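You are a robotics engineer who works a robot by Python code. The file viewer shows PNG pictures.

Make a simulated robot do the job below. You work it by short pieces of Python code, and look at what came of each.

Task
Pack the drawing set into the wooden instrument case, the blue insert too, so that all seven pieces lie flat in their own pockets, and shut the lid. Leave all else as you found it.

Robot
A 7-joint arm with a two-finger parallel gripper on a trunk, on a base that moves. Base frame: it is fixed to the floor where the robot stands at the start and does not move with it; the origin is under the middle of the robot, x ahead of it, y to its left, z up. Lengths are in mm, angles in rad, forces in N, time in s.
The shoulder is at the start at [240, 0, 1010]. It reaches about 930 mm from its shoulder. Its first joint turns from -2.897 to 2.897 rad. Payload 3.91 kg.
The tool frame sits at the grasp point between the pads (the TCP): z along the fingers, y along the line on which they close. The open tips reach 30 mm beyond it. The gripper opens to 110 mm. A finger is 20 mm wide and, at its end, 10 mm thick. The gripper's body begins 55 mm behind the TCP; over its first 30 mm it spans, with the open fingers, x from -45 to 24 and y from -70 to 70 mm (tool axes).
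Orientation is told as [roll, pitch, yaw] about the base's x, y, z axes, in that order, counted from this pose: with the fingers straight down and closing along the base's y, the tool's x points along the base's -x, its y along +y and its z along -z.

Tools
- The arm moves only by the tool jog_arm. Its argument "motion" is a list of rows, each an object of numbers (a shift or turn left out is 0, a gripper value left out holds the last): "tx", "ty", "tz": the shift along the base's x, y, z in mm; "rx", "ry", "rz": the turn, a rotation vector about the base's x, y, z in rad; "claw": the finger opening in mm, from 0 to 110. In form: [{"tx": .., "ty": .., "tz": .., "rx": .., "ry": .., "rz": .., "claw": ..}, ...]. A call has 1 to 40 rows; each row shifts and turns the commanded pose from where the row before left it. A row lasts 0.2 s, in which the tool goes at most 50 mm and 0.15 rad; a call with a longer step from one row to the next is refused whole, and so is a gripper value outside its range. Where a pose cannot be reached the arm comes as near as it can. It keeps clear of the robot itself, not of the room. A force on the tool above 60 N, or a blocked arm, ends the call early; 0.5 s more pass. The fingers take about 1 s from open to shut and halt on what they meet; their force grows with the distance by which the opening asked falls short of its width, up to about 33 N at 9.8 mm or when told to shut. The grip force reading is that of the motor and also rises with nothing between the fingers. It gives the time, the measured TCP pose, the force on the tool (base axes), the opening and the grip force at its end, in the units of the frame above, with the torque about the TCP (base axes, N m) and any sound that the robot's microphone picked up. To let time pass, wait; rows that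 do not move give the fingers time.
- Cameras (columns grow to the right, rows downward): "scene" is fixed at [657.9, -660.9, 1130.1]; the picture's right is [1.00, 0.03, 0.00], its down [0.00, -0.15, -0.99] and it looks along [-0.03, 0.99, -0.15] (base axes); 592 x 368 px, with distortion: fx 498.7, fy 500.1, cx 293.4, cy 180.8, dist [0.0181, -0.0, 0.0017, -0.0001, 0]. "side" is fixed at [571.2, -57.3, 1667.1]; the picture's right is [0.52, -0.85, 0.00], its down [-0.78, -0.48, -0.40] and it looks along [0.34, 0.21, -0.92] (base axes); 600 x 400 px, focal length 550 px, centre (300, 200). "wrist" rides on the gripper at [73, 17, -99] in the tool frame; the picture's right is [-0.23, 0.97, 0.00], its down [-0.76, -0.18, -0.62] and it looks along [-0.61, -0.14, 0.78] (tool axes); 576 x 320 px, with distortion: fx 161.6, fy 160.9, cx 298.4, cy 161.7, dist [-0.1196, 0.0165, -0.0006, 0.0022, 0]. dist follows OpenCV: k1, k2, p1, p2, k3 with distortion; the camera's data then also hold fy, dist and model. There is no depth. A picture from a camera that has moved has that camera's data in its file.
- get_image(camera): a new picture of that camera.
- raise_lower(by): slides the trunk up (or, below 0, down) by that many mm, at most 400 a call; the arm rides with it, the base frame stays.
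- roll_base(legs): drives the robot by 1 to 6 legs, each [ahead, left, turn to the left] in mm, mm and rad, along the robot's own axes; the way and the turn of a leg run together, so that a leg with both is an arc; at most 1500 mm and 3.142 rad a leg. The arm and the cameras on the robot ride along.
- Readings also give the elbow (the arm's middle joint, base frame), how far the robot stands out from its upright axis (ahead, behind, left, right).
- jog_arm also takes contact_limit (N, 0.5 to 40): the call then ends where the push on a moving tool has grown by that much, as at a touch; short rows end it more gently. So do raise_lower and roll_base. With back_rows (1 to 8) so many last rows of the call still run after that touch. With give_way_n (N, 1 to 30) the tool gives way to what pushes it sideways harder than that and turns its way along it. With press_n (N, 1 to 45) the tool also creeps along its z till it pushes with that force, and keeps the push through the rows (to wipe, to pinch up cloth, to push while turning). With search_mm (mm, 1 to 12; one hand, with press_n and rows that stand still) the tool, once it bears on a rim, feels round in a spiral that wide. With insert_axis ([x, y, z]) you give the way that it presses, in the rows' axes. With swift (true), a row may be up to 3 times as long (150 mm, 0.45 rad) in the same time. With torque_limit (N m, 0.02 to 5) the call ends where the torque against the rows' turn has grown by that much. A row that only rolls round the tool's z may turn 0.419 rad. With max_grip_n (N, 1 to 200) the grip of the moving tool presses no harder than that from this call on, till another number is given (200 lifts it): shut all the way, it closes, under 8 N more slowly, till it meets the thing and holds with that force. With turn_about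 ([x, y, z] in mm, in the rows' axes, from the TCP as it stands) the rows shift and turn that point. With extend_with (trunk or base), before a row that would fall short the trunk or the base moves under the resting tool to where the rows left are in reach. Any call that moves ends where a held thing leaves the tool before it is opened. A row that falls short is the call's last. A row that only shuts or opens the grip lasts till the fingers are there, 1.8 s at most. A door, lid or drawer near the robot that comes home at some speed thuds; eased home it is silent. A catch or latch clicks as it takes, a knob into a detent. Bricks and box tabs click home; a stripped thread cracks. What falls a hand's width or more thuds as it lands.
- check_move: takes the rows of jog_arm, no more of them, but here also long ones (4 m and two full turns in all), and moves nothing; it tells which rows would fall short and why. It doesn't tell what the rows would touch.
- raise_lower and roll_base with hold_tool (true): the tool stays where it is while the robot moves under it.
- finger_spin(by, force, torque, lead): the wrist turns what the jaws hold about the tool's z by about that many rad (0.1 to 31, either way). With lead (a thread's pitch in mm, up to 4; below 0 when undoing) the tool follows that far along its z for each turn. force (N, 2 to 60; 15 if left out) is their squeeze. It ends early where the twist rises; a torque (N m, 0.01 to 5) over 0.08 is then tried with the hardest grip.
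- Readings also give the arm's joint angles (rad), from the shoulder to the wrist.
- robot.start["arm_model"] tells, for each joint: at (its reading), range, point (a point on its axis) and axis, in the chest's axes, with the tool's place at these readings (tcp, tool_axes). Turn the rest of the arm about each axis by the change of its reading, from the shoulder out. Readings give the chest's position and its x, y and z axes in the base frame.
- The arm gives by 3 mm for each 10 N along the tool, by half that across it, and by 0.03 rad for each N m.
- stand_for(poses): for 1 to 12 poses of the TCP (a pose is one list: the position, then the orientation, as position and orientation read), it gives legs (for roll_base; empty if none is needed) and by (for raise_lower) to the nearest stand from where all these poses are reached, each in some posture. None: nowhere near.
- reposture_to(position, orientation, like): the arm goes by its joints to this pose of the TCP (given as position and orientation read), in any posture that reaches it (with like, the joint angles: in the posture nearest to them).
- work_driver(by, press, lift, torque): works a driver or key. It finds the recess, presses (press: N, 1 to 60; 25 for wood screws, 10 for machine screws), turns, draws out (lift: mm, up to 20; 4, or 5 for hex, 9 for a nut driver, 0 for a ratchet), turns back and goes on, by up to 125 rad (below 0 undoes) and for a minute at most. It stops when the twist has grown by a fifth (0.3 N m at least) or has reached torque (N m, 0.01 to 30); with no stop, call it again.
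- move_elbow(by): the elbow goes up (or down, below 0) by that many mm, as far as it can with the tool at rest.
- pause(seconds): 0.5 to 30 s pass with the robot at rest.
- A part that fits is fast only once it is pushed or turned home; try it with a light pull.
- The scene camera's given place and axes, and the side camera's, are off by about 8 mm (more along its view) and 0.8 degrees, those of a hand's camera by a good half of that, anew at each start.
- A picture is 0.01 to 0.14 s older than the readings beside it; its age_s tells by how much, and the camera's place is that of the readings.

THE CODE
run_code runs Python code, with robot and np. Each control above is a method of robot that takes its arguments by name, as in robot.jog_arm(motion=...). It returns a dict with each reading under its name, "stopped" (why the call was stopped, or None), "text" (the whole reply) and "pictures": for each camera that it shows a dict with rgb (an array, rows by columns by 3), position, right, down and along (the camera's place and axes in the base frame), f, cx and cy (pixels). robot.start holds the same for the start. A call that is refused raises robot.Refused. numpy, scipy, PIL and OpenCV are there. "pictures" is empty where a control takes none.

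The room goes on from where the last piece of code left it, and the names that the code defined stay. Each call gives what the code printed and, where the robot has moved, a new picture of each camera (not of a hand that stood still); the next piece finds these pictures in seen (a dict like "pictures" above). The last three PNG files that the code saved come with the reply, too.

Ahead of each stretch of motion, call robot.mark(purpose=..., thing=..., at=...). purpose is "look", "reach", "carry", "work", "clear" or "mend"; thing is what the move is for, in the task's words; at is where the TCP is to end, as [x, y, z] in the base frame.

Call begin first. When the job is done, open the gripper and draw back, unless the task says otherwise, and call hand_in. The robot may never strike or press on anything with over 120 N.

Request:
begin()

```text
The code runs in /workdir/runs/start0.
clock: 0.0
position: [526.5, -169.7, 1062.1]
orientation: [0.0, 0.002, -0.002]
ft_force: [-0.1, -0.6, -0.6]
ft_torque: [0.01, -0.01, 0.01]
opening: 110.0
gripper_force: 0.0
joint angles: [-0.571, 1.827, 0.955, 2.1, 1.005, 1.934, 1.426]
elbow: [543.1, 162.7, 1121.2]
trunk travel left (down, up): [-525.0, 157.0]
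robot x, y, heading: [-0.0, -2.6, -0.001]
stands out: [617.0, 340.0, 340.0, 340.0]
chest position: [140.6, 0.1, 1009.1]
chest axes: [[1.0, 0.0, 0.0], [0.0, 1.0, 0.0], [0.0, 0.0, 1.0]]
at 0 s; pictures: scene, wrist, side
```

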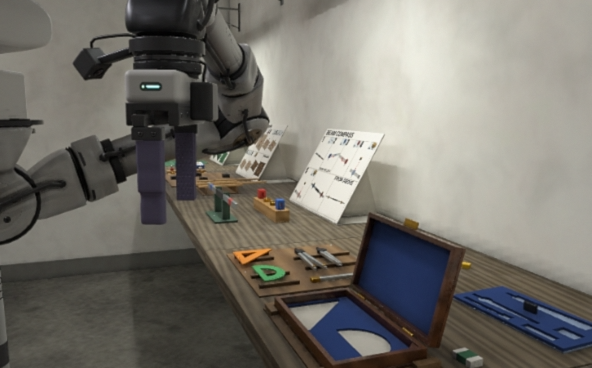

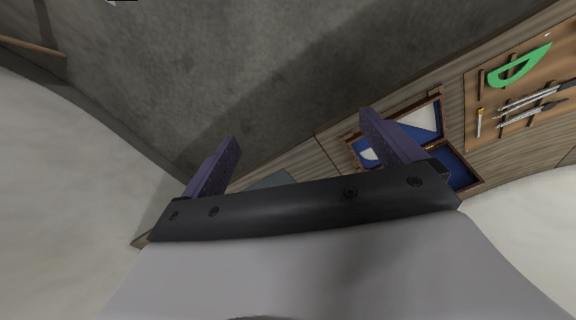

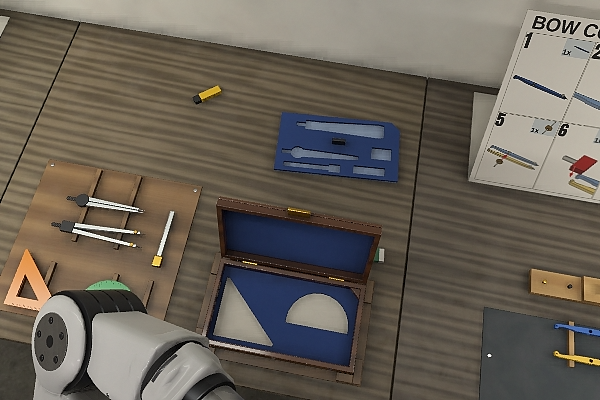

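```python
import numpy as np, cv2
from PIL import Image
print(robot.start.keys())
for k,v in robot.start.items():
    if k not in('pictures',): print(k, v)
P=robot.start['pictures']
for c,p in P.items():
    print(c,{k:(v if k!='rgb' else v.shape) for k,v in p.items()})
def up(p,name,box=None,s=3):
    im=p['rgb'] if isinstance(p,dict) else p
    if box is not None:
        im=im[box[1]:box[3],box[0]:box[2]]
    im=cv2.resize(im,None,fx=s,fy=s,interpolation=cv2.INTER_CUBIC)
    Image.fromarray(im).save(name)
up(P['side'],'side.png',s=3)
up(P['scene'],'scene.png',(200,180,592,368),s=4)
up(P['wrist'],'wrist.png',(300,0,576,220),s=5)
```

```text
dict_keys(['stopped', 'text', 'clock', 'position', 'orientation', 'ft_force', 'ft_torque', 'opening', 'gripper_force', 'joint angles', 'elbow', 'trunk travel left (down, up)', 'robot x, y, heading', 'stands out', 'chest position', 'chest axes', 'pictures', 'arm_model'])
stopped None
text clock: 0.0
position: [526.5, -169.7, 1062.1]
orientation: [0.0, 0.002, -0.002]
ft_force: [-0.1, -0.6, -0.6]
ft_torque: [0.01, -0.01, 0.01]
opening: 110.0
gripper_force: 0.0
joint angles: [-0.571, 1.827, 0.955, 2.1, 1.005, 1.934, 1.426]
elbow: [543.1, 162.7, 1121.2]
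trunk travel left (down, up): [-525.0, 157.0]
robot x, y, heading: [-0.0, -2.6, -0.001]
stands out: [617.0, 340.0, 340.0, 340.0]
chest position: [140.6, 0.1, 1009.1]
chest axes: [[1.0, 0.0, 0.0], [0.0, 1.0, 0.0], [0.0, 0.0, 1.0]]
clock 0.0
position [526.5, -169.7, 1062.1]
orientation [0.0, 0.002, -0.002]
ft_force [-0.1, -0.6, -0.6]
ft_torque [0.01, -0.01, 0.01]
opening 110.0
gripper_force 0.0
joint angles [-0.571, 1.827, 0.955, 2.1, 1.005, 1.934, 1.426]
elbow [543.1, 162.7, 1121.2]
trunk travel left (down, up) [-525.0, 157.0]
robot x, y, heading [-0.0, -2.6, -0.001]
stands out [617.0, 340.0, 340.0, 340.0]
chest position [140.6, 0.1, 1009.1]
chest axes [[1.0, 0.0, 0.0], [0.0, 1.0, 0.0], [0.0, 0.0, 1.0]]
arm_model {'at': [-0.57142, 1.82806, 0.95435, 2.09876, 1.00479, 1.93313, 1.42576], 'range': [[-2.86234, 2.86234], [-1.15192, 2.16421], [-2.56563, 2.56563], [0.03491, 2.56563], [-2.86234, 2.86234], [-2.00713, 2.00713], [-3.00197, 3.00197]], 'point': [[100.0, 0.0, 100.0], [100.0, 0.0, 0.0], [187.9, 56.5, 27.5], [404.0, 161.3, 111.3], [418.9, 57.1, 169.9], [385.7, -169.4, 256.7], [385.7, -169.4, 186.7]], 'axis': [[0.0, 0.0, -1.0], [0.5409, -0.8411, 0.0], [0.8134, 0.5231, 0.2544], [0.4873, -0.3741, -0.7891], [-0.1355, -0.925, 0.3549], [0.9894, -0.1449, 0.0001], [0.0, -0.0004, -1.0]], 'slides': [False, False, False, False, False, False, False], 'tcp': [385.7, -169.5, 51.7], 'tool_axes': [[-1.0, 0.0004, 0.0], [0.0004, 1.0, -0.0004], [0.0, -0.0004, -1.0]]}
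scene {'position': array([ 657.9, -660.9, 1130.1]), 'right': array([0.9995, 0.0301, 0.    ]), 'down': array([ 0.0045, -0.15  , -0.9887]), 'along': array([-0.0297,  0.9882, -0.15  ]), 'f': 498.7, 'cx': 293.4, 'cy': 180.8, 'fy': 500.1, 'dist': array([ 0.0181, -0.    ,  0.0017, -0.0001,  0.    ]), 'model': 'radial', 'age_s': 0.105, 'rgb': (368, 592, 3)}
wrist {'position': array([ 451.5, -152.2, 1160. ]), 'right': array([2.289e-01, 9.735e-01, 9.000e-04]), 'down': array([ 0.7602, -0.1793,  0.6244]), 'along': array([ 0.608 , -0.1423, -0.7811]), 'f': 161.6, 'cx': 298.4, 'cy': 161.7, 'fy': 160.9, 'dist': array([-0.1196,  0.0165, -0.0006,  0.0022,  0.    ]), 'model': 'radial', 'age_s': 0.099, 'rgb': (320, 576, 3)}
side {'position': array([ 571.2,  -57.3, 1667.1]), 'right': array([ 0.5229, -0.8524,  0.    ]), 'down': array([-0.7824, -0.48  , -0.3967]), 'along': array([ 0.3381,  0.2075, -0.9179]), 'f': 549.5, 'cx': 300.0, 'cy': 200.0, 'age_s': 0.093, 'rgb': (400, 600, 3)}
at 0 s; pictures: side.png, scene.png, wrist.png
```

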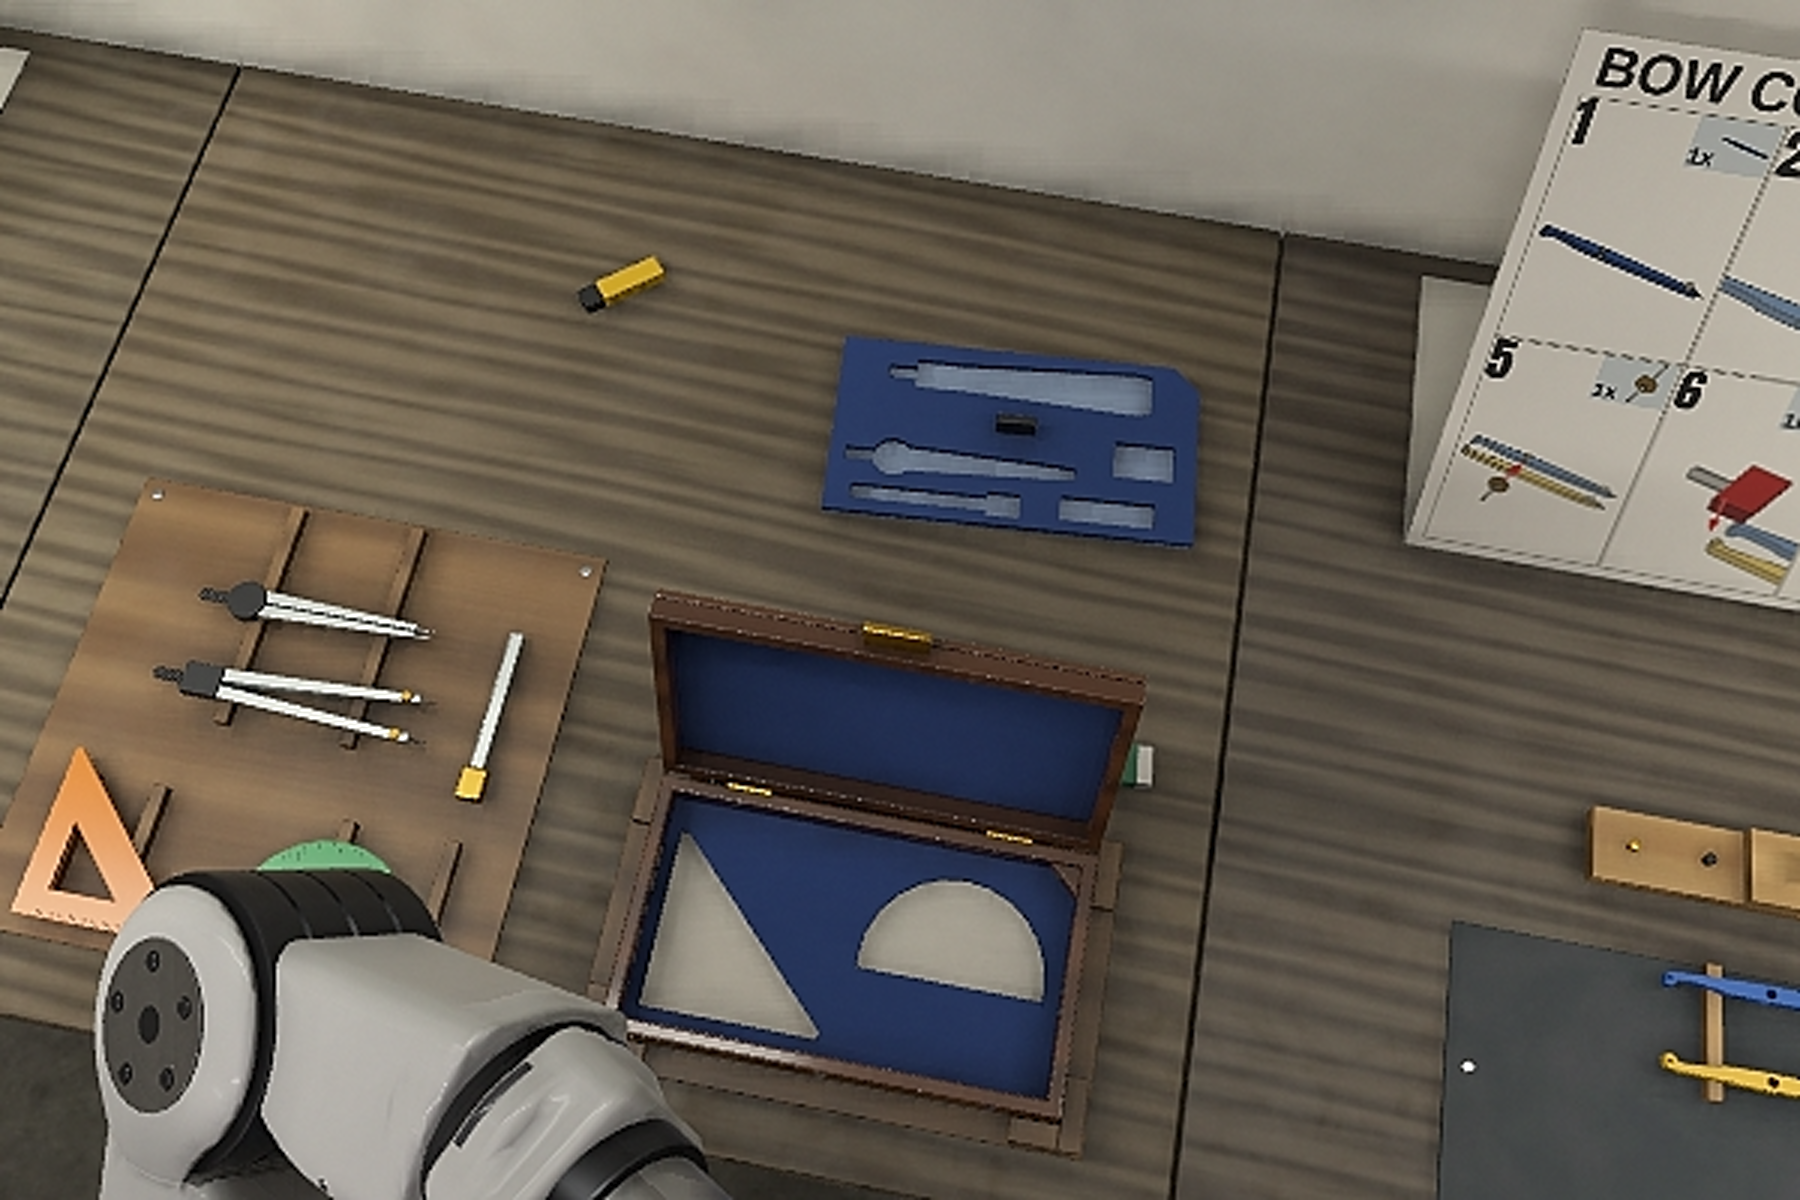

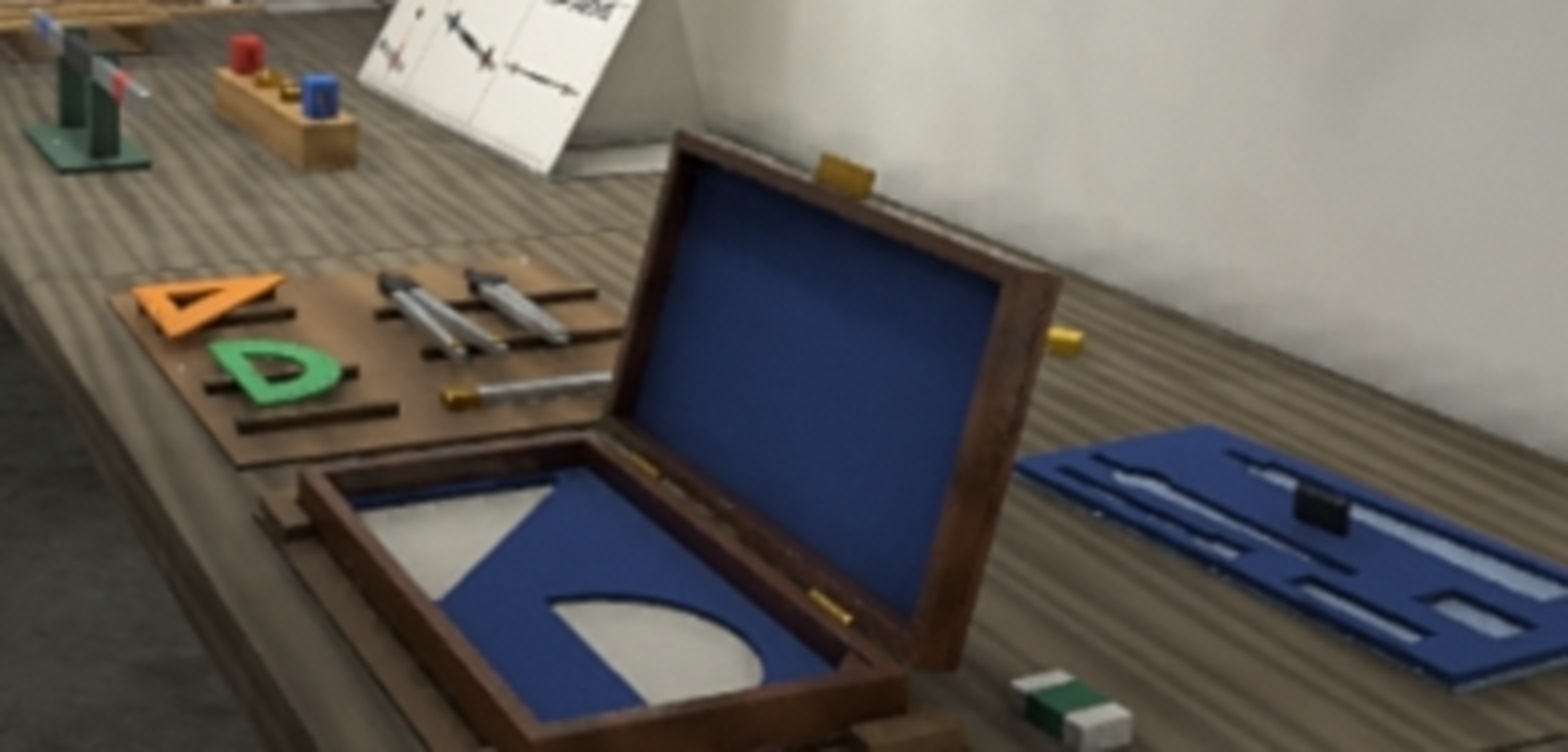

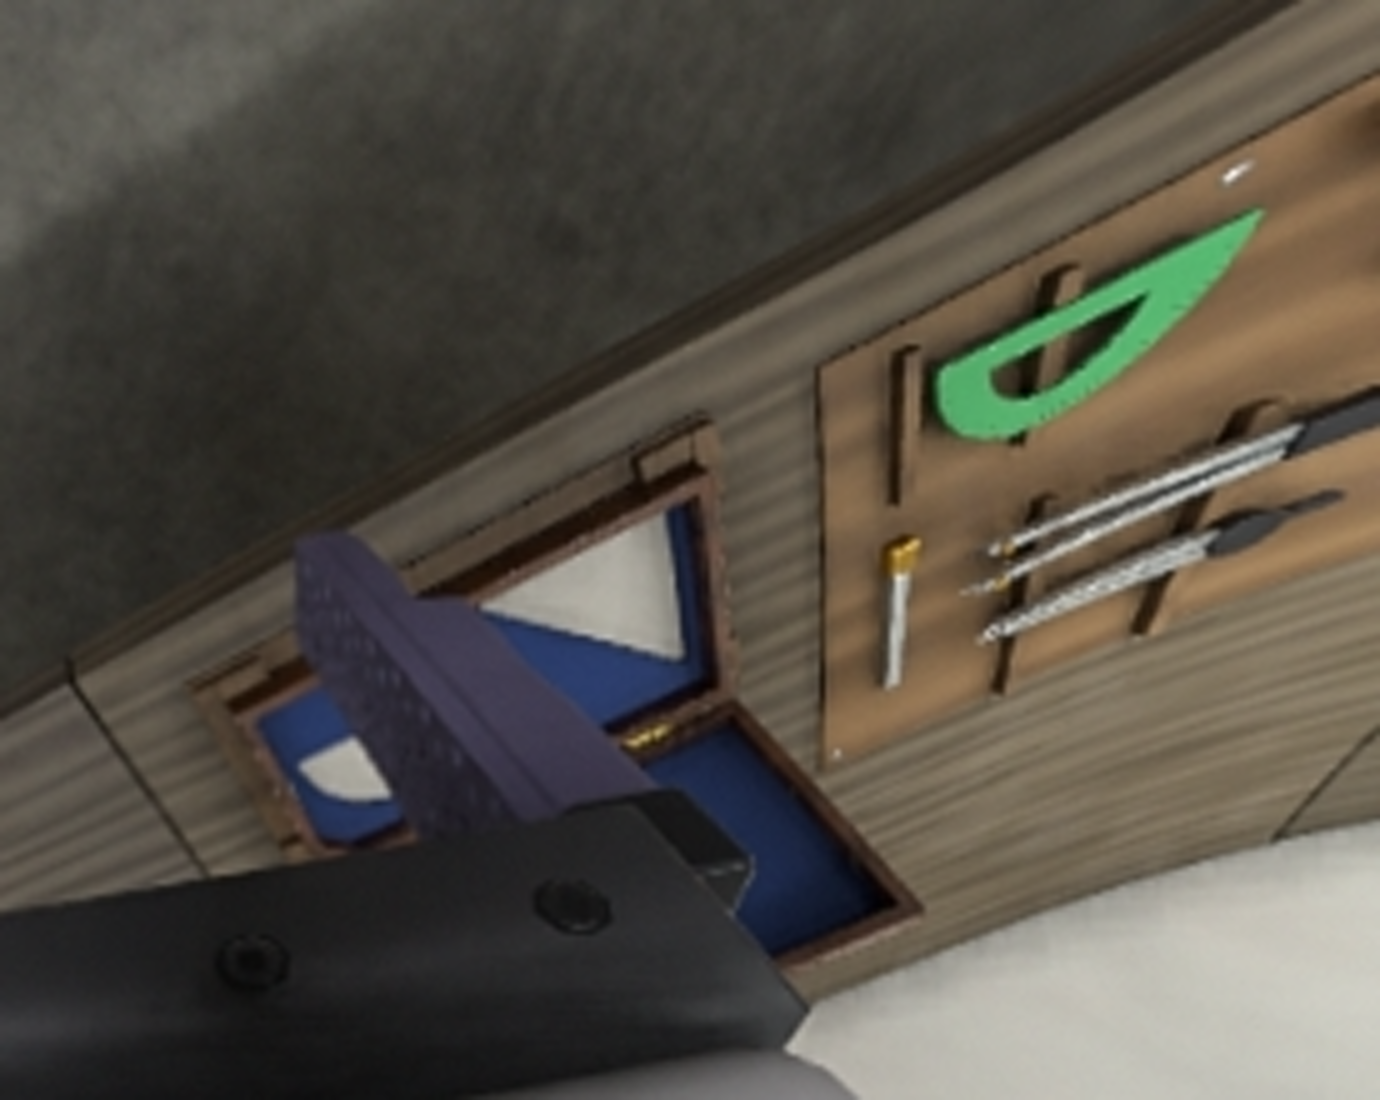

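```python
from scipy.spatial.transform import Rotation as Rot
from scipy.optimize import least_squares
def camK(p):
    K=np.array([[p['f'],0,p['cx']],[0,p.get('fy',p['f']),p['cy']],[0,0,1.]])
    d=np.array(p.get('dist',np.zeros(5)),float)
    R=np.array([p['right'],p['down'],p['along']],float)
    U,_,Vt=np.linalg.svd(R); R=U@Vt
    return K,d,R,np.array(p['position'],float)
def proj(p,X):
    K,d,R,C=camK(p)
    X=np.asarray(X,float); sh=X.shape[:-1]
    Y=(X.reshape(-1,3)-C)@R.T
    x=Y[:,0]/Y[:,2]; y=Y[:,1]/Y[:,2]; r2=x*x+y*y
    k=1+d[0]*r2+d[1]*r2*r2+d[4]*r2**3
    xd=x*k+2*d[2]*x*y+d[3]*(r2+2*x*x); yd=y*k+d[2]*(r2+2*y*y)+2*d[3]*x*y
    uv=np.stack([K[0,0]*xd+K[0,2],K[1,1]*yd+K[1,2]],-1)
    uv[Y[:,2]<=1]=-1e4
    return uv.reshape(sh+(2,))
def ray(p,uv):
    K,d,R,C=camK(p)
    u=cv2.undistortPointsIter(np.array(uv,float).reshape(-1,1,2),K,d,None,None,(cv2.TERM_CRITERIA_COUNT|cv2.TERM_CRITERIA_EPS,200,1e-10)).reshape(-1,2)
    v=np.c_[u,np.ones(len(u))]@R
    return C,v/np.linalg.norm(v,axis=1,keepdims=True)
def onz(p,uv,z):
    C,v=ray(p,uv); t=(z-C[2])/v[:,2]; X=C+v*t[:,None]
    return X[0] if np.ndim(uv)==1 else X
def tri(obs):
    A=np.zeros((3,3));b=np.zeros(3)
    for p,uv in obs:
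        C,v=ray(p,uv);v=v[0];M=np.eye(3)-np.outer(v,v);A+=M;b+=M@C
    X=np.linalg.solve(A,b)
    return X,[np.round(proj(p,X)-np.array(uv),1) for p,uv in obs]
def f3(x,y,s=3,ox=0,oy=0): return np.array([(x+.5)/s-.5+ox,(y+.5)/s-.5+oy])
S=lambda x,y:f3(x,y,3); Cn=lambda x,y:f3(x,y,4,200,180); W=lambda x,y:f3(x,y,5,300,0)
np.set_printoptions(precision=1,suppress=True,linewidth=150)
pts={'ins near-left':[('side',S(822,507)),('scene',Cn(1015,463))],
'ins far-left':[('side',S(846,337)),('scene',Cn(1208,424))],
'ins near-right':[('side',S(1194,545)),('scene',Cn(1455,680))],
'board far left screw':[('side',S(156,495)),('scene',Cn(524,260))],
'board far right screw':[('side',S(585,572)),('wrist',W(836,753))],
'tri tip':[('side',S(80,746)),('scene',Cn(287,275))],
'tri corner':[('side',S(11,910)),('scene',Cn(133,290))],
'pocket tri tip':[('side',S(686,832)),('scene',Cn(560,484)),('wrist',W(684,660))],
'brass end':[('side',S(471,783)),('scene',Cn(460,397)),('wrist',W(902,553))],
'lid tab':[('side',S(897,632)),('scene',Cn(846,165))],
'lid corner L':[('side',S(653,612)),('scene',Cn(678,132)),('wrist',W(922,910))],
'case near right top':[('side',S(1062,1112)),('scene',Cn(533,745))],
'hinge L':[('side',S(749,789)),('scene',Cn(642,464)),('wrist',W(646,738))],
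'hinge R':[('side',S(1009,836)),('scene',Cn(832,606))],
}
for k,o in pts.items():
    print(k,*tri([(P[c],uv) for c,uv in o]))
```

```text
ins near-left [921.7 212.9 789.6] [array([-0.,  0.]), array([ 0., -0.])]
ins far-left [1027.5  263.5  791. ] [array([-0.3,  0.4]), array([ 0.5, -0.1])]
ins near-right [1015.7   12.5  790.8] [array([ 0.4, -0.4]), array([-0.8,  0.2])]
board far left screw [718.3 559.4 783.8] [array([-1.1,  1.6]), array([ 1.3, -0.2])]
board far right screw [812.9 306.1 793.6] [array([ 0.3, -0.1]), array([ 0.1, -0.1])]
tri tip [575.3 481.7 795.4] [array([-1.4,  2.1]), array([ 1.7, -0.1])]
tri corner [488.  450.  794.9] [array([-1.2,  1.9]), array([ 1.5, -0.1])]
pocket tri tip [714.6 167.6 797.2] [array([-0.1, -0.2]), array([ 0.8, -1.2]), array([-0.6, -0.8])]
brass end [674.  285.6 793.8] [array([-1.1,  0.7]), array([ 1.4, -1.2]), array([-1.1, -0.5])]
lid tab [818.2  97.3 953.8] [array([-0.5,  0.7]), array([ 0.8, -0.2])]
lid corner L [768.2 203.4 946.1] [array([-1. ,  1.1]), array([ 1.7, -1.7]), array([-1. , -1.1])]
case near right top [690.8 -77.6 809.5] [array([-0.4,  0.7]), array([ 1. , -0.1])]
hinge L [748.7 145.7 815. ] [array([0.9, 0.5]), array([ 1.6, -1. ]), array([ 0.4, -1.2])]
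hinge R [800.   15.7 812.6] [array([ 0., -0.]), array([-0.1,  0. ])]
at 0 s; pictures: none, as the robot has not moved
```

```python
def ortho(p,c,z,ang=0.,w=400,h=300,res=0.4,name=None,grid=50,interp=cv2.INTER_CUBIC):
    # picture: up = direction ang (from +x), right = that turned -90deg
    a=np.array([np.cos(ang),np.sin(ang)]); r=np.array([np.sin(ang),-np.cos(ang)])
    nx,ny=int(w/res),int(h/res)
    U,V=np.meshgrid((np.arange(nx)-nx/2+.5)*res,-(np.arange(ny)-ny/2+.5)*res)
    XY=np.array(c[:2])+U[...,None]*r+V[...,None]*a
    X=np.dstack([XY,np.full(U.shape,z,float)])
    uv=proj(p,X).astype(np.float32)
    im=cv2.remap(p['rgb'],uv[...,0],uv[...,1],interp)
    def topix(xy):
        d=np.array(xy,float)[...,:2]-np.array(c[:2]); return np.stack([(d@r)/res+nx/2-.5,-(d@a)/res+ny/2-.5],-1)
    def toxy(px):
        px=np.array(px,float); return np.array(c[:2])+((px[...,0]-nx/2+.5)*res)[...,None]*r+(-(px[...,1]-ny/2+.5)*res)[...,None]*a
    if name: Image.fromarray(im).save(name)
    return im,topix,toxy
im,tp,txy=ortho(P['side'],[800,200],792,np.radians(22),w=800,h=640,res=0.5,name='o1.png')
print(onz(P['side'],[S(627,1020),S(1062,1112),S(1097,858),S(668,772)],815))
print(onz(P['side'],[S(822,507),S(846,337),S(1180,370),S(1200,393),S(1194,545)],792))
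```

```text
[[615.  132.7 815. ]
 [691.3 -77.4 815. ]
 [813.3 -30.1 815. ]
 [733.8 189.8 815. ]]
[[ 920.8  212.2  792. ]
 [1028.   263.1  792. ]
 [1115.4   75.1  792. ]
 [1107.3   57.1  792. ]
 [1014.    12.6  792. ]]
at 0 s; pictures: o1.png
```

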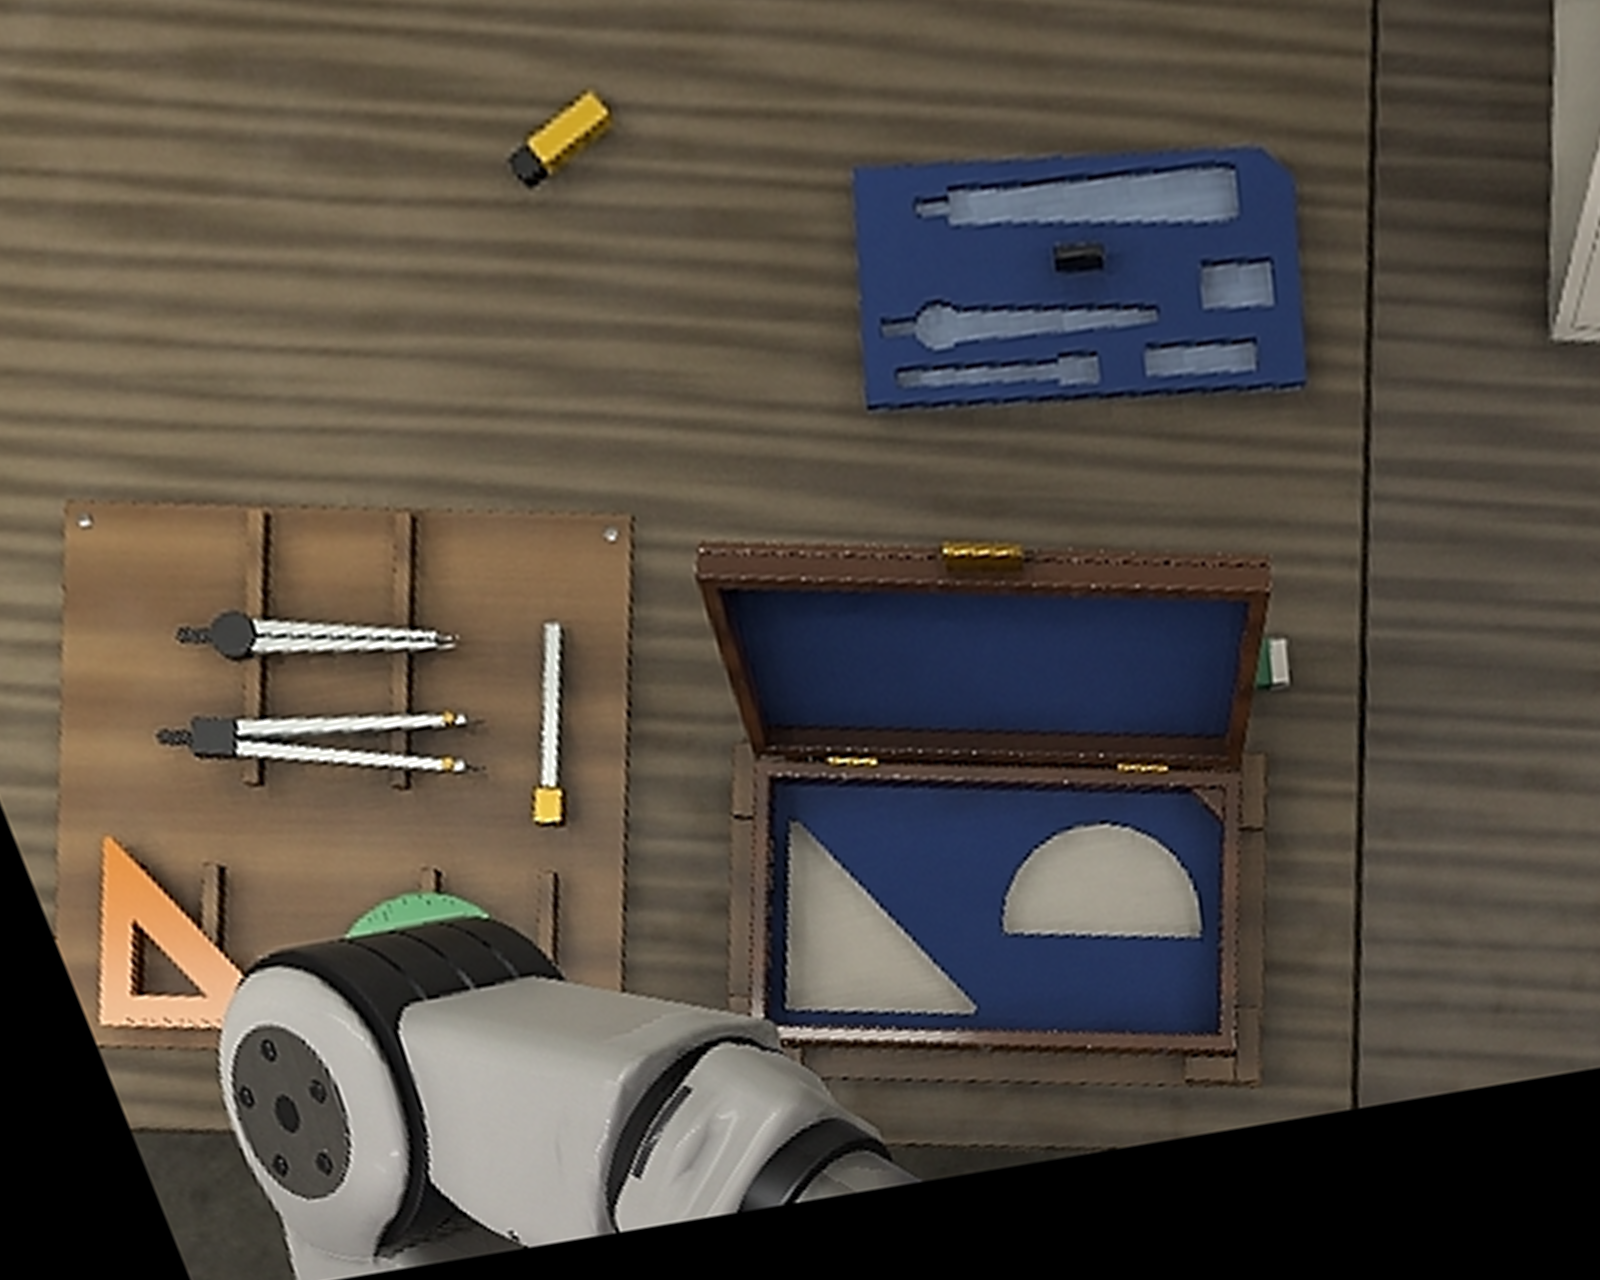

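```python
R0=np.diag([-1.,1,-1])
def Rof(o): return Rot.from_euler('xyz',o).as_matrix()@R0
def Ryaw(y): return Rof([0,0,y])
def ori(R): return Rot.from_matrix(R@R0).as_euler('xyz')
TA=np.radians(20.7)
eu=np.array([np.cos(TA),np.sin(TA),0]); ev=np.array([-np.sin(TA),np.cos(TA),0]); ez=np.array([0,0,1.])
def UV(u,v,z=0): return u*eu+v*ev+z*ez
def toUV(X): X=np.array(X,float); return np.stack([X[...,:2]@eu[:2],X[...,:2]@ev[:2]]+([X[...,2]] if X.shape[-1]>2 else []),-1)
ST={'p':np.array(robot.start['position'],float),'R':Rof([0,0,0]),'claw':110.,'last':robot.start}
LOG=[]
def snap(r,tag,pics=None):
    pics=dict(pics if pics is not None else r['pictures'])
    for c in('wrist','side','scene'):
        if c not in pics: pics[c]=robot.get_image(camera=c)['pictures'][c]
    LOG.append(dict(tag=tag,p=np.array(r['position'],float),R=Rof(r['orientation']),open=r['opening'],pics=pics,q=r['joint angles']))
    return len(LOG)-1
snap(robot.start,'start')
def rows_for(wps,vmax=45.,wmax=0.13,blend=40.,ease=True):
    # wps: list of (pos, R or None, claw or None); rounded corners, eased ends
    ps=[ST['p']];Rs=[ST['R']];cs=[ST['claw']]
    for w in wps:
        ps.append(np.array(w[0],float));Rs.append(Rs[-1] if len(w)<2 or w[1] is None else w[1]);cs.append(cs[-1] if len(w)<3 or w[2] is None else float(w[2]))
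    n=len(wps)
    rv=[Rot.from_matrix(Rs[i+1]@Rs[i].T).as_rotvec() for i in range(n)]
    L=[np.linalg.norm(ps[i+1]-ps[i]) for i in range(n)]
    def at(i,t): return ps[i]+t*(ps[i+1]-ps[i]), Rot.from_rotvec(rv[i]*t).as_matrix()@Rs[i], cs[i]+t*(cs[i+1]-cs[i])
    dense=[]
    for i in range(n):
        b0=0 if i==0 else min(.45,blend/max(L[i],1e-6)); b1=0 if i==n-1 else min(.45,blend/max(L[i],1e-6))
        for t in np.linspace(b0,1-b1,60): dense.append(at(i,t))
        if i<n-1:
            b2=min(.45,blend/max(L[i+1],1e-6))
            for s in np.linspace(0,1,30)[1:-1]:
                A=at(i,1-b1+b1*s);B=at(i+1,b2*s)
                dense.append(((1-s)*A[0]+s*B[0],Rot.from_rotvec(s*Rot.from_matrix(B[1]@A[1].T).as_rotvec()).as_matrix()@A[1],(1-s)*A[2]+s*B[2]))
    c=[0]
    for a,b in zip(dense[:-1],dense[1:]):
        c.append(c[-1]+max(np.linalg.norm(b[0]-a[0])/vmax,Rot.from_matrix(b[1]@a[1].T).magnitude()/wmax,1e-9))
    c=np.array(c);T=c[-1]
    if ease and T>1.5:
        N=int(np.ceil(T+1.1)); w=np.ones(N); w[0]=.55; w[-1]=.35
    else:
        N=max(1,int(np.ceil(T))); w=np.ones(N)
    tt=np.cumsum(w)/w.sum()*T
    rows=[];pp,pR=ST['p'],ST['R']
    for t in tt:
        k=min(max(np.searchsorted(c,t),1),len(c)-1); s=min(1,(t-c[k-1])/(c[k]-c[k-1]));A,B=dense[k-1],dense[k]
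        p=(1-s)*A[0]+s*B[0];R=Rot.from_rotvec(s*Rot.from_matrix(B[1]@A[1].T).as_rotvec()).as_matrix()@A[1];cl=(1-s)*A[2]+s*B[2]
        d=p-pp;r=Rot.from_matrix(R@pR.T).as_rotvec()
        row=dict(tx=float(d[0]),ty=float(d[1]),tz=float(d[2]),rx=float(r[0]),ry=float(r[1]),rz=float(r[2]))
        if max(cs)-min(cs)>1e-6: row['claw']=float(np.clip(cl,0,110))
        rows.append(row);pp,pR=p,R
    return rows,ps[-1],Rs[-1],cs[-1]
def show(r):
    print('t',r['clock'],'pos',r['position'],'ori',r['orientation'],'F',r['ft_force'],'T',r['ft_torque'],'open',r['opening'],'gf',r['gripper_force'],'\n q',r['joint angles'],'elbow',r['elbow'],'stopped',r['stopped'])
    ex=[l for l in r['text'].split('\n') if l.split(':')[0] not in('clock','position','orientation','ft_force','ft_torque','opening','gripper_force','joint angles','elbow','trunk travel left (down, up)','robot x, y, heading','stands out','chest position','chest axes')]
    if ex: print('  ',ex)
def go(wps,tag='',vmax=45.,wmax=0.13,blend=40.,ease=True,extra=[],**kw):
    rows,p,R,c=rows_for(wps,vmax,wmax,blend,ease)
    r=robot.jog_arm(motion=rows+extra,**kw)
    if r['stopped']: ST['p']=np.array(r['position'],float);ST['R']=Rof(r['orientation']); ST['claw']=c
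    else: ST['p'],ST['R'],ST['claw']=p,R,c
    ST['last']=r; show(r); i=snap(r,tag); print(' log',i,tag,'err',np.array(r['position'])-p)
    return r
def chk(wps,**kw):
    rows,_,_,_=rows_for(wps,**kw); print(len(rows),robot.check_move(motion=rows)['text'])
print('eraser',toUV(onz(P['scene'],[Cn(1012,682),Cn(1057,671),Cn(1130,708),Cn(1087,722)],797)), toUV(onz(P['side'],[S(1153,746),S(1152,785)],797)))
print('lid',toUV([768.2,203.4,946.1]),toUV([818.2,97.3,953.8]),toUV([748.7,145.7,815]),toUV([800,15.7,812.6]))
print('setsq',txy([[108,835],[100,1026],[133,920],[130,995],[208,997]]))
chk([([600,90,940],Ryaw(.55),60),([540,330,900],Ryaw(1.0),30),([531,440,860],Ryaw(1.147),26)])
```

```text
eraser [[ 799.6 -309.9  797. ]
 [ 819.4 -308.3  797. ]
 [ 826.  -337.5  797. ]
 [ 806.2 -340.6  797. ]] [[ 823.7 -338.4  797. ]
 [ 801.3 -340.7  797. ]]
lid [790.5 -81.3 946.1] [ 799.8 -198.2  953.8] [ 751.9 -128.4  815. ] [ 753.9 -268.1  812.6]
setsq [[579.8 484. ]
 [489.8 451.9]
 [545.1 456.4]
 [509.8 443.8]
 [523.5 407.3]]
16 every row is in reach
at 0 s; pictures: scene, wrist, side
```

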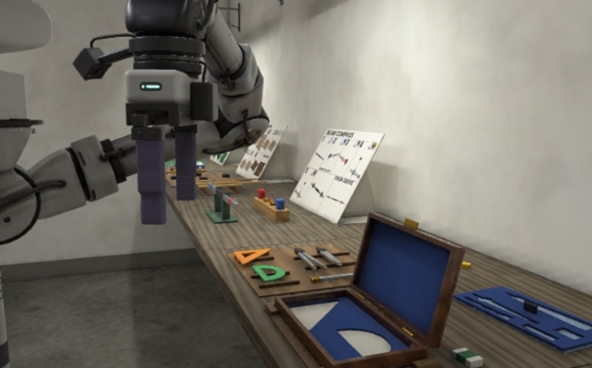

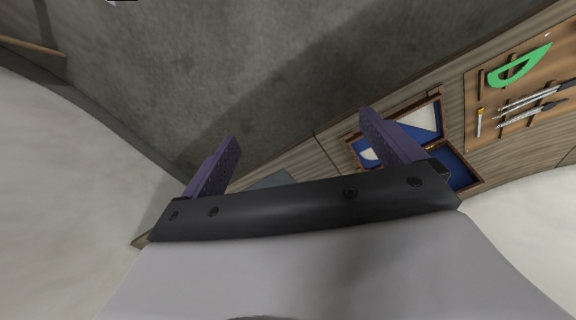

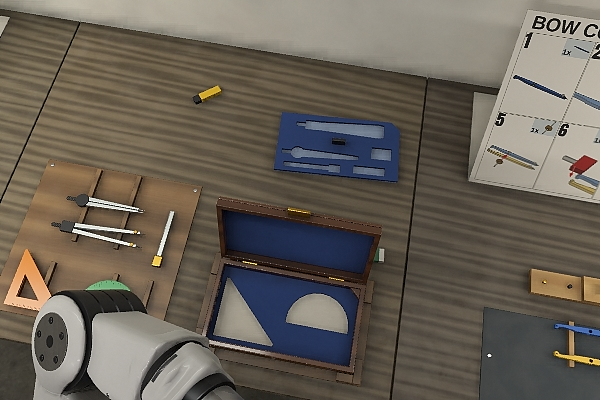

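```python
robot.mark(purpose='reach',thing='set square',at=[535,437,825])
r=go([([610,150,930],Ryaw(.6),70)],'pass case')
up(LOG[-1]['pics']['wrist'],'w.png',(100,0,500,220),s=4)
```

```text
t 3.0 pos [610.1, 150.8, 931.7] ori [-0.003, -0.002, 0.602] F [0.1, -0.3, 0.1] T [-0.02, 0.03, -0.01] open 70.4 gf 0.1 
 q [-1.463, 1.728, 1.309, 2.103, 1.3, 1.709, 1.861] elbow [310.1, 345.7, 1074.9] stopped None
   ["joints allow a turn about the tool's z of: [1.047, -1.92]"]
 log 1 pass case err [0.1 0.8 1.7]
at 3 s; pictures: scene, wrist, side, w.png
```

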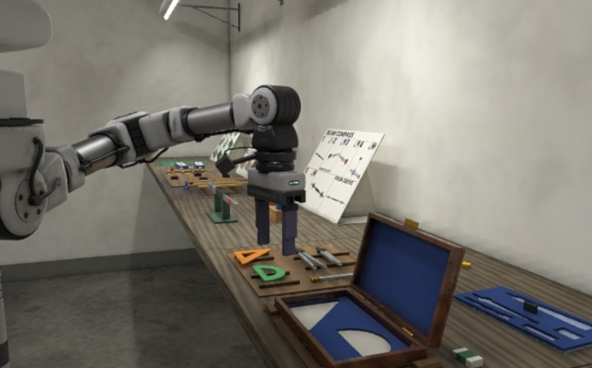

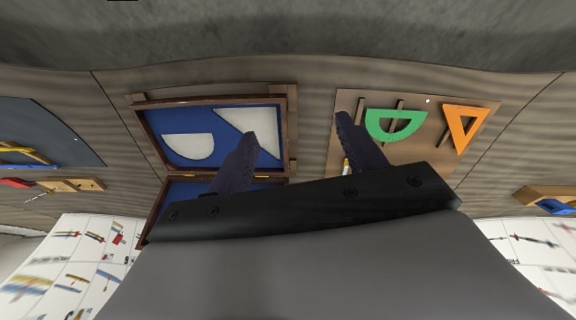

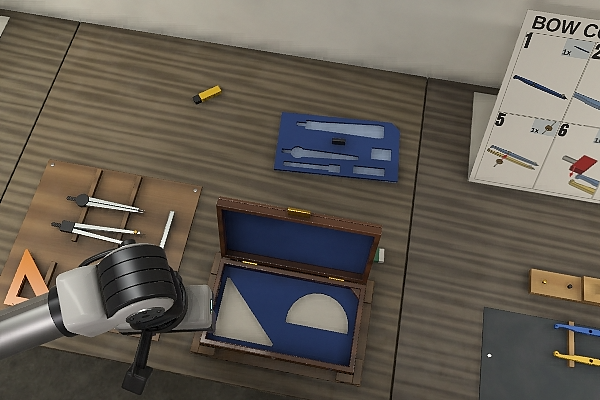

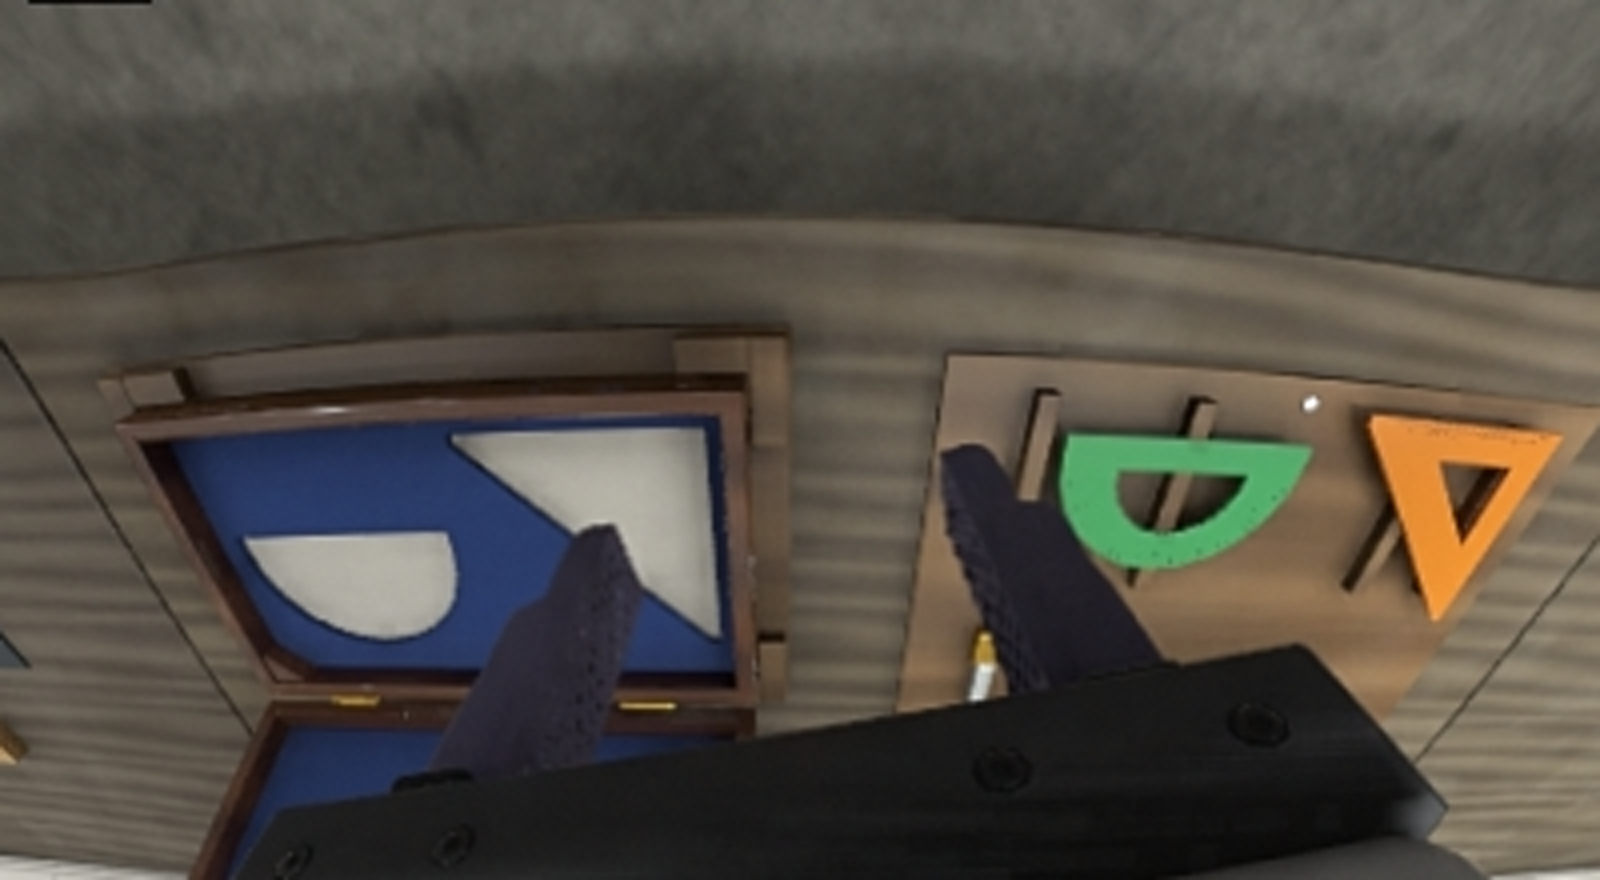

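```python
r=go([([570,320,885],Ryaw(.95),45)],'pass protractor')
up(LOG[-1]['pics']['wrist'],'w.png',(100,0,500,220),s=4)
```

```text
t 5.0 pos [568.7, 319.9, 885.4] ori [-0.002, -0.001, 0.951] F [0.1, 0.6, -0.5] T [0.03, -0.03, 0.03] open 50.1 gf 0.2 
 q [-1.744, 1.644, 1.415, 1.939, 1.447, 1.688, 1.984] elbow [214.2, 359.0, 1040.4] stopped None
   ["joints allow a turn about the tool's z of: [0.873, -4.363]"]
 log 2 pass protractor err [-1.3 -0.1  0.4]
at 5 s; pictures: scene, wrist, side, w.png
```

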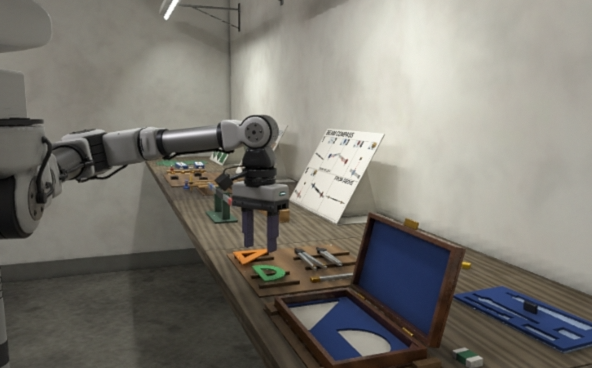

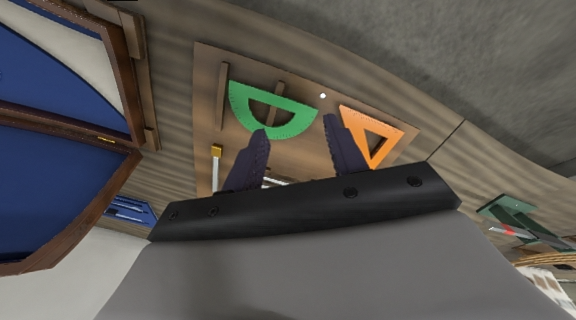

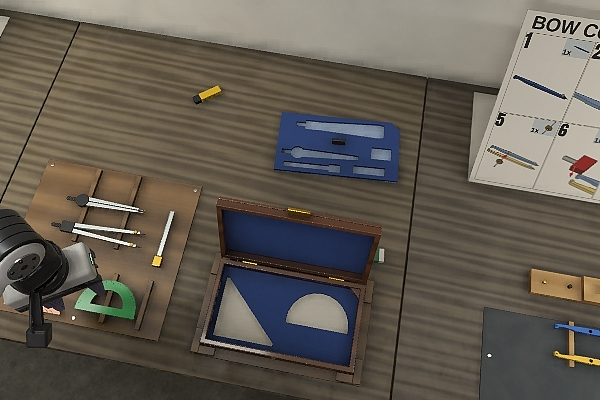

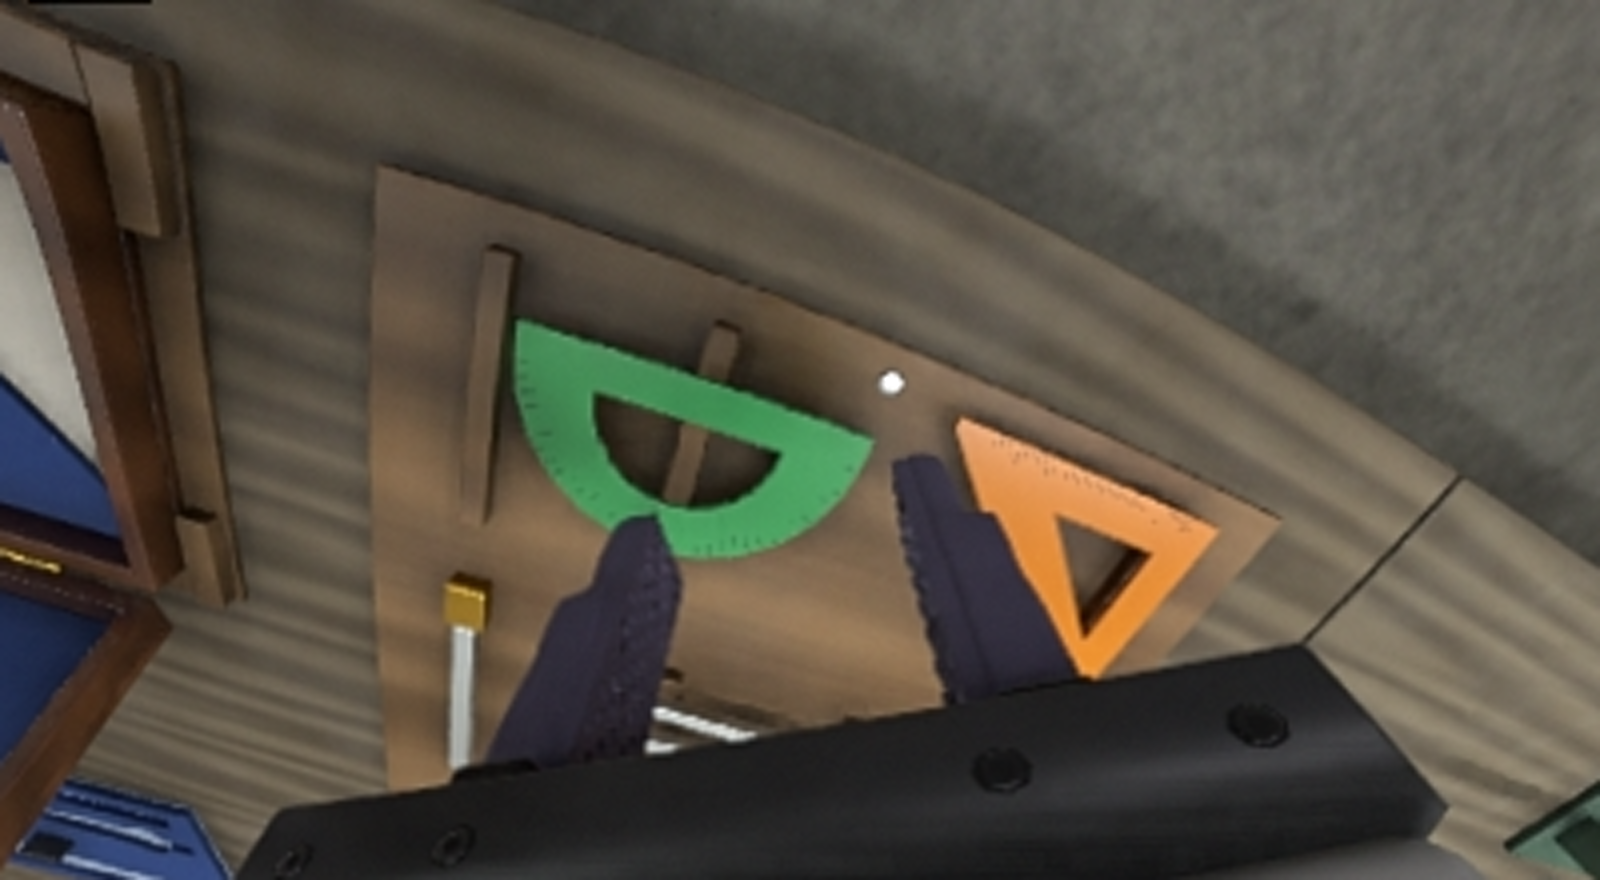

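```python
r=go([([538,436,852],Ryaw(1.147),26)],'above set square')
up(LOG[-1]['pics']['wrist'],'w.png',(100,0,500,220),s=4)
```

```text
t 6.7 pos [537.4, 436.2, 854.5] ori [0.0, 0.002, 1.145] F [-0.1, 0.4, 0.4] T [-0.02, 0.04, -0.01] open 31.3 gf 0.1 
 q [-1.817, 1.607, 1.484, 1.689, 1.524, 1.653, 2.122] elbow [183.0, 357.1, 1027.4] stopped None
   ["joints allow a turn about the tool's z of: [0.873, -5.061]"]
 log 3 above set square err [-0.6  0.2  2.5]
at 7 s; pictures: scene, wrist, side, w.png
```

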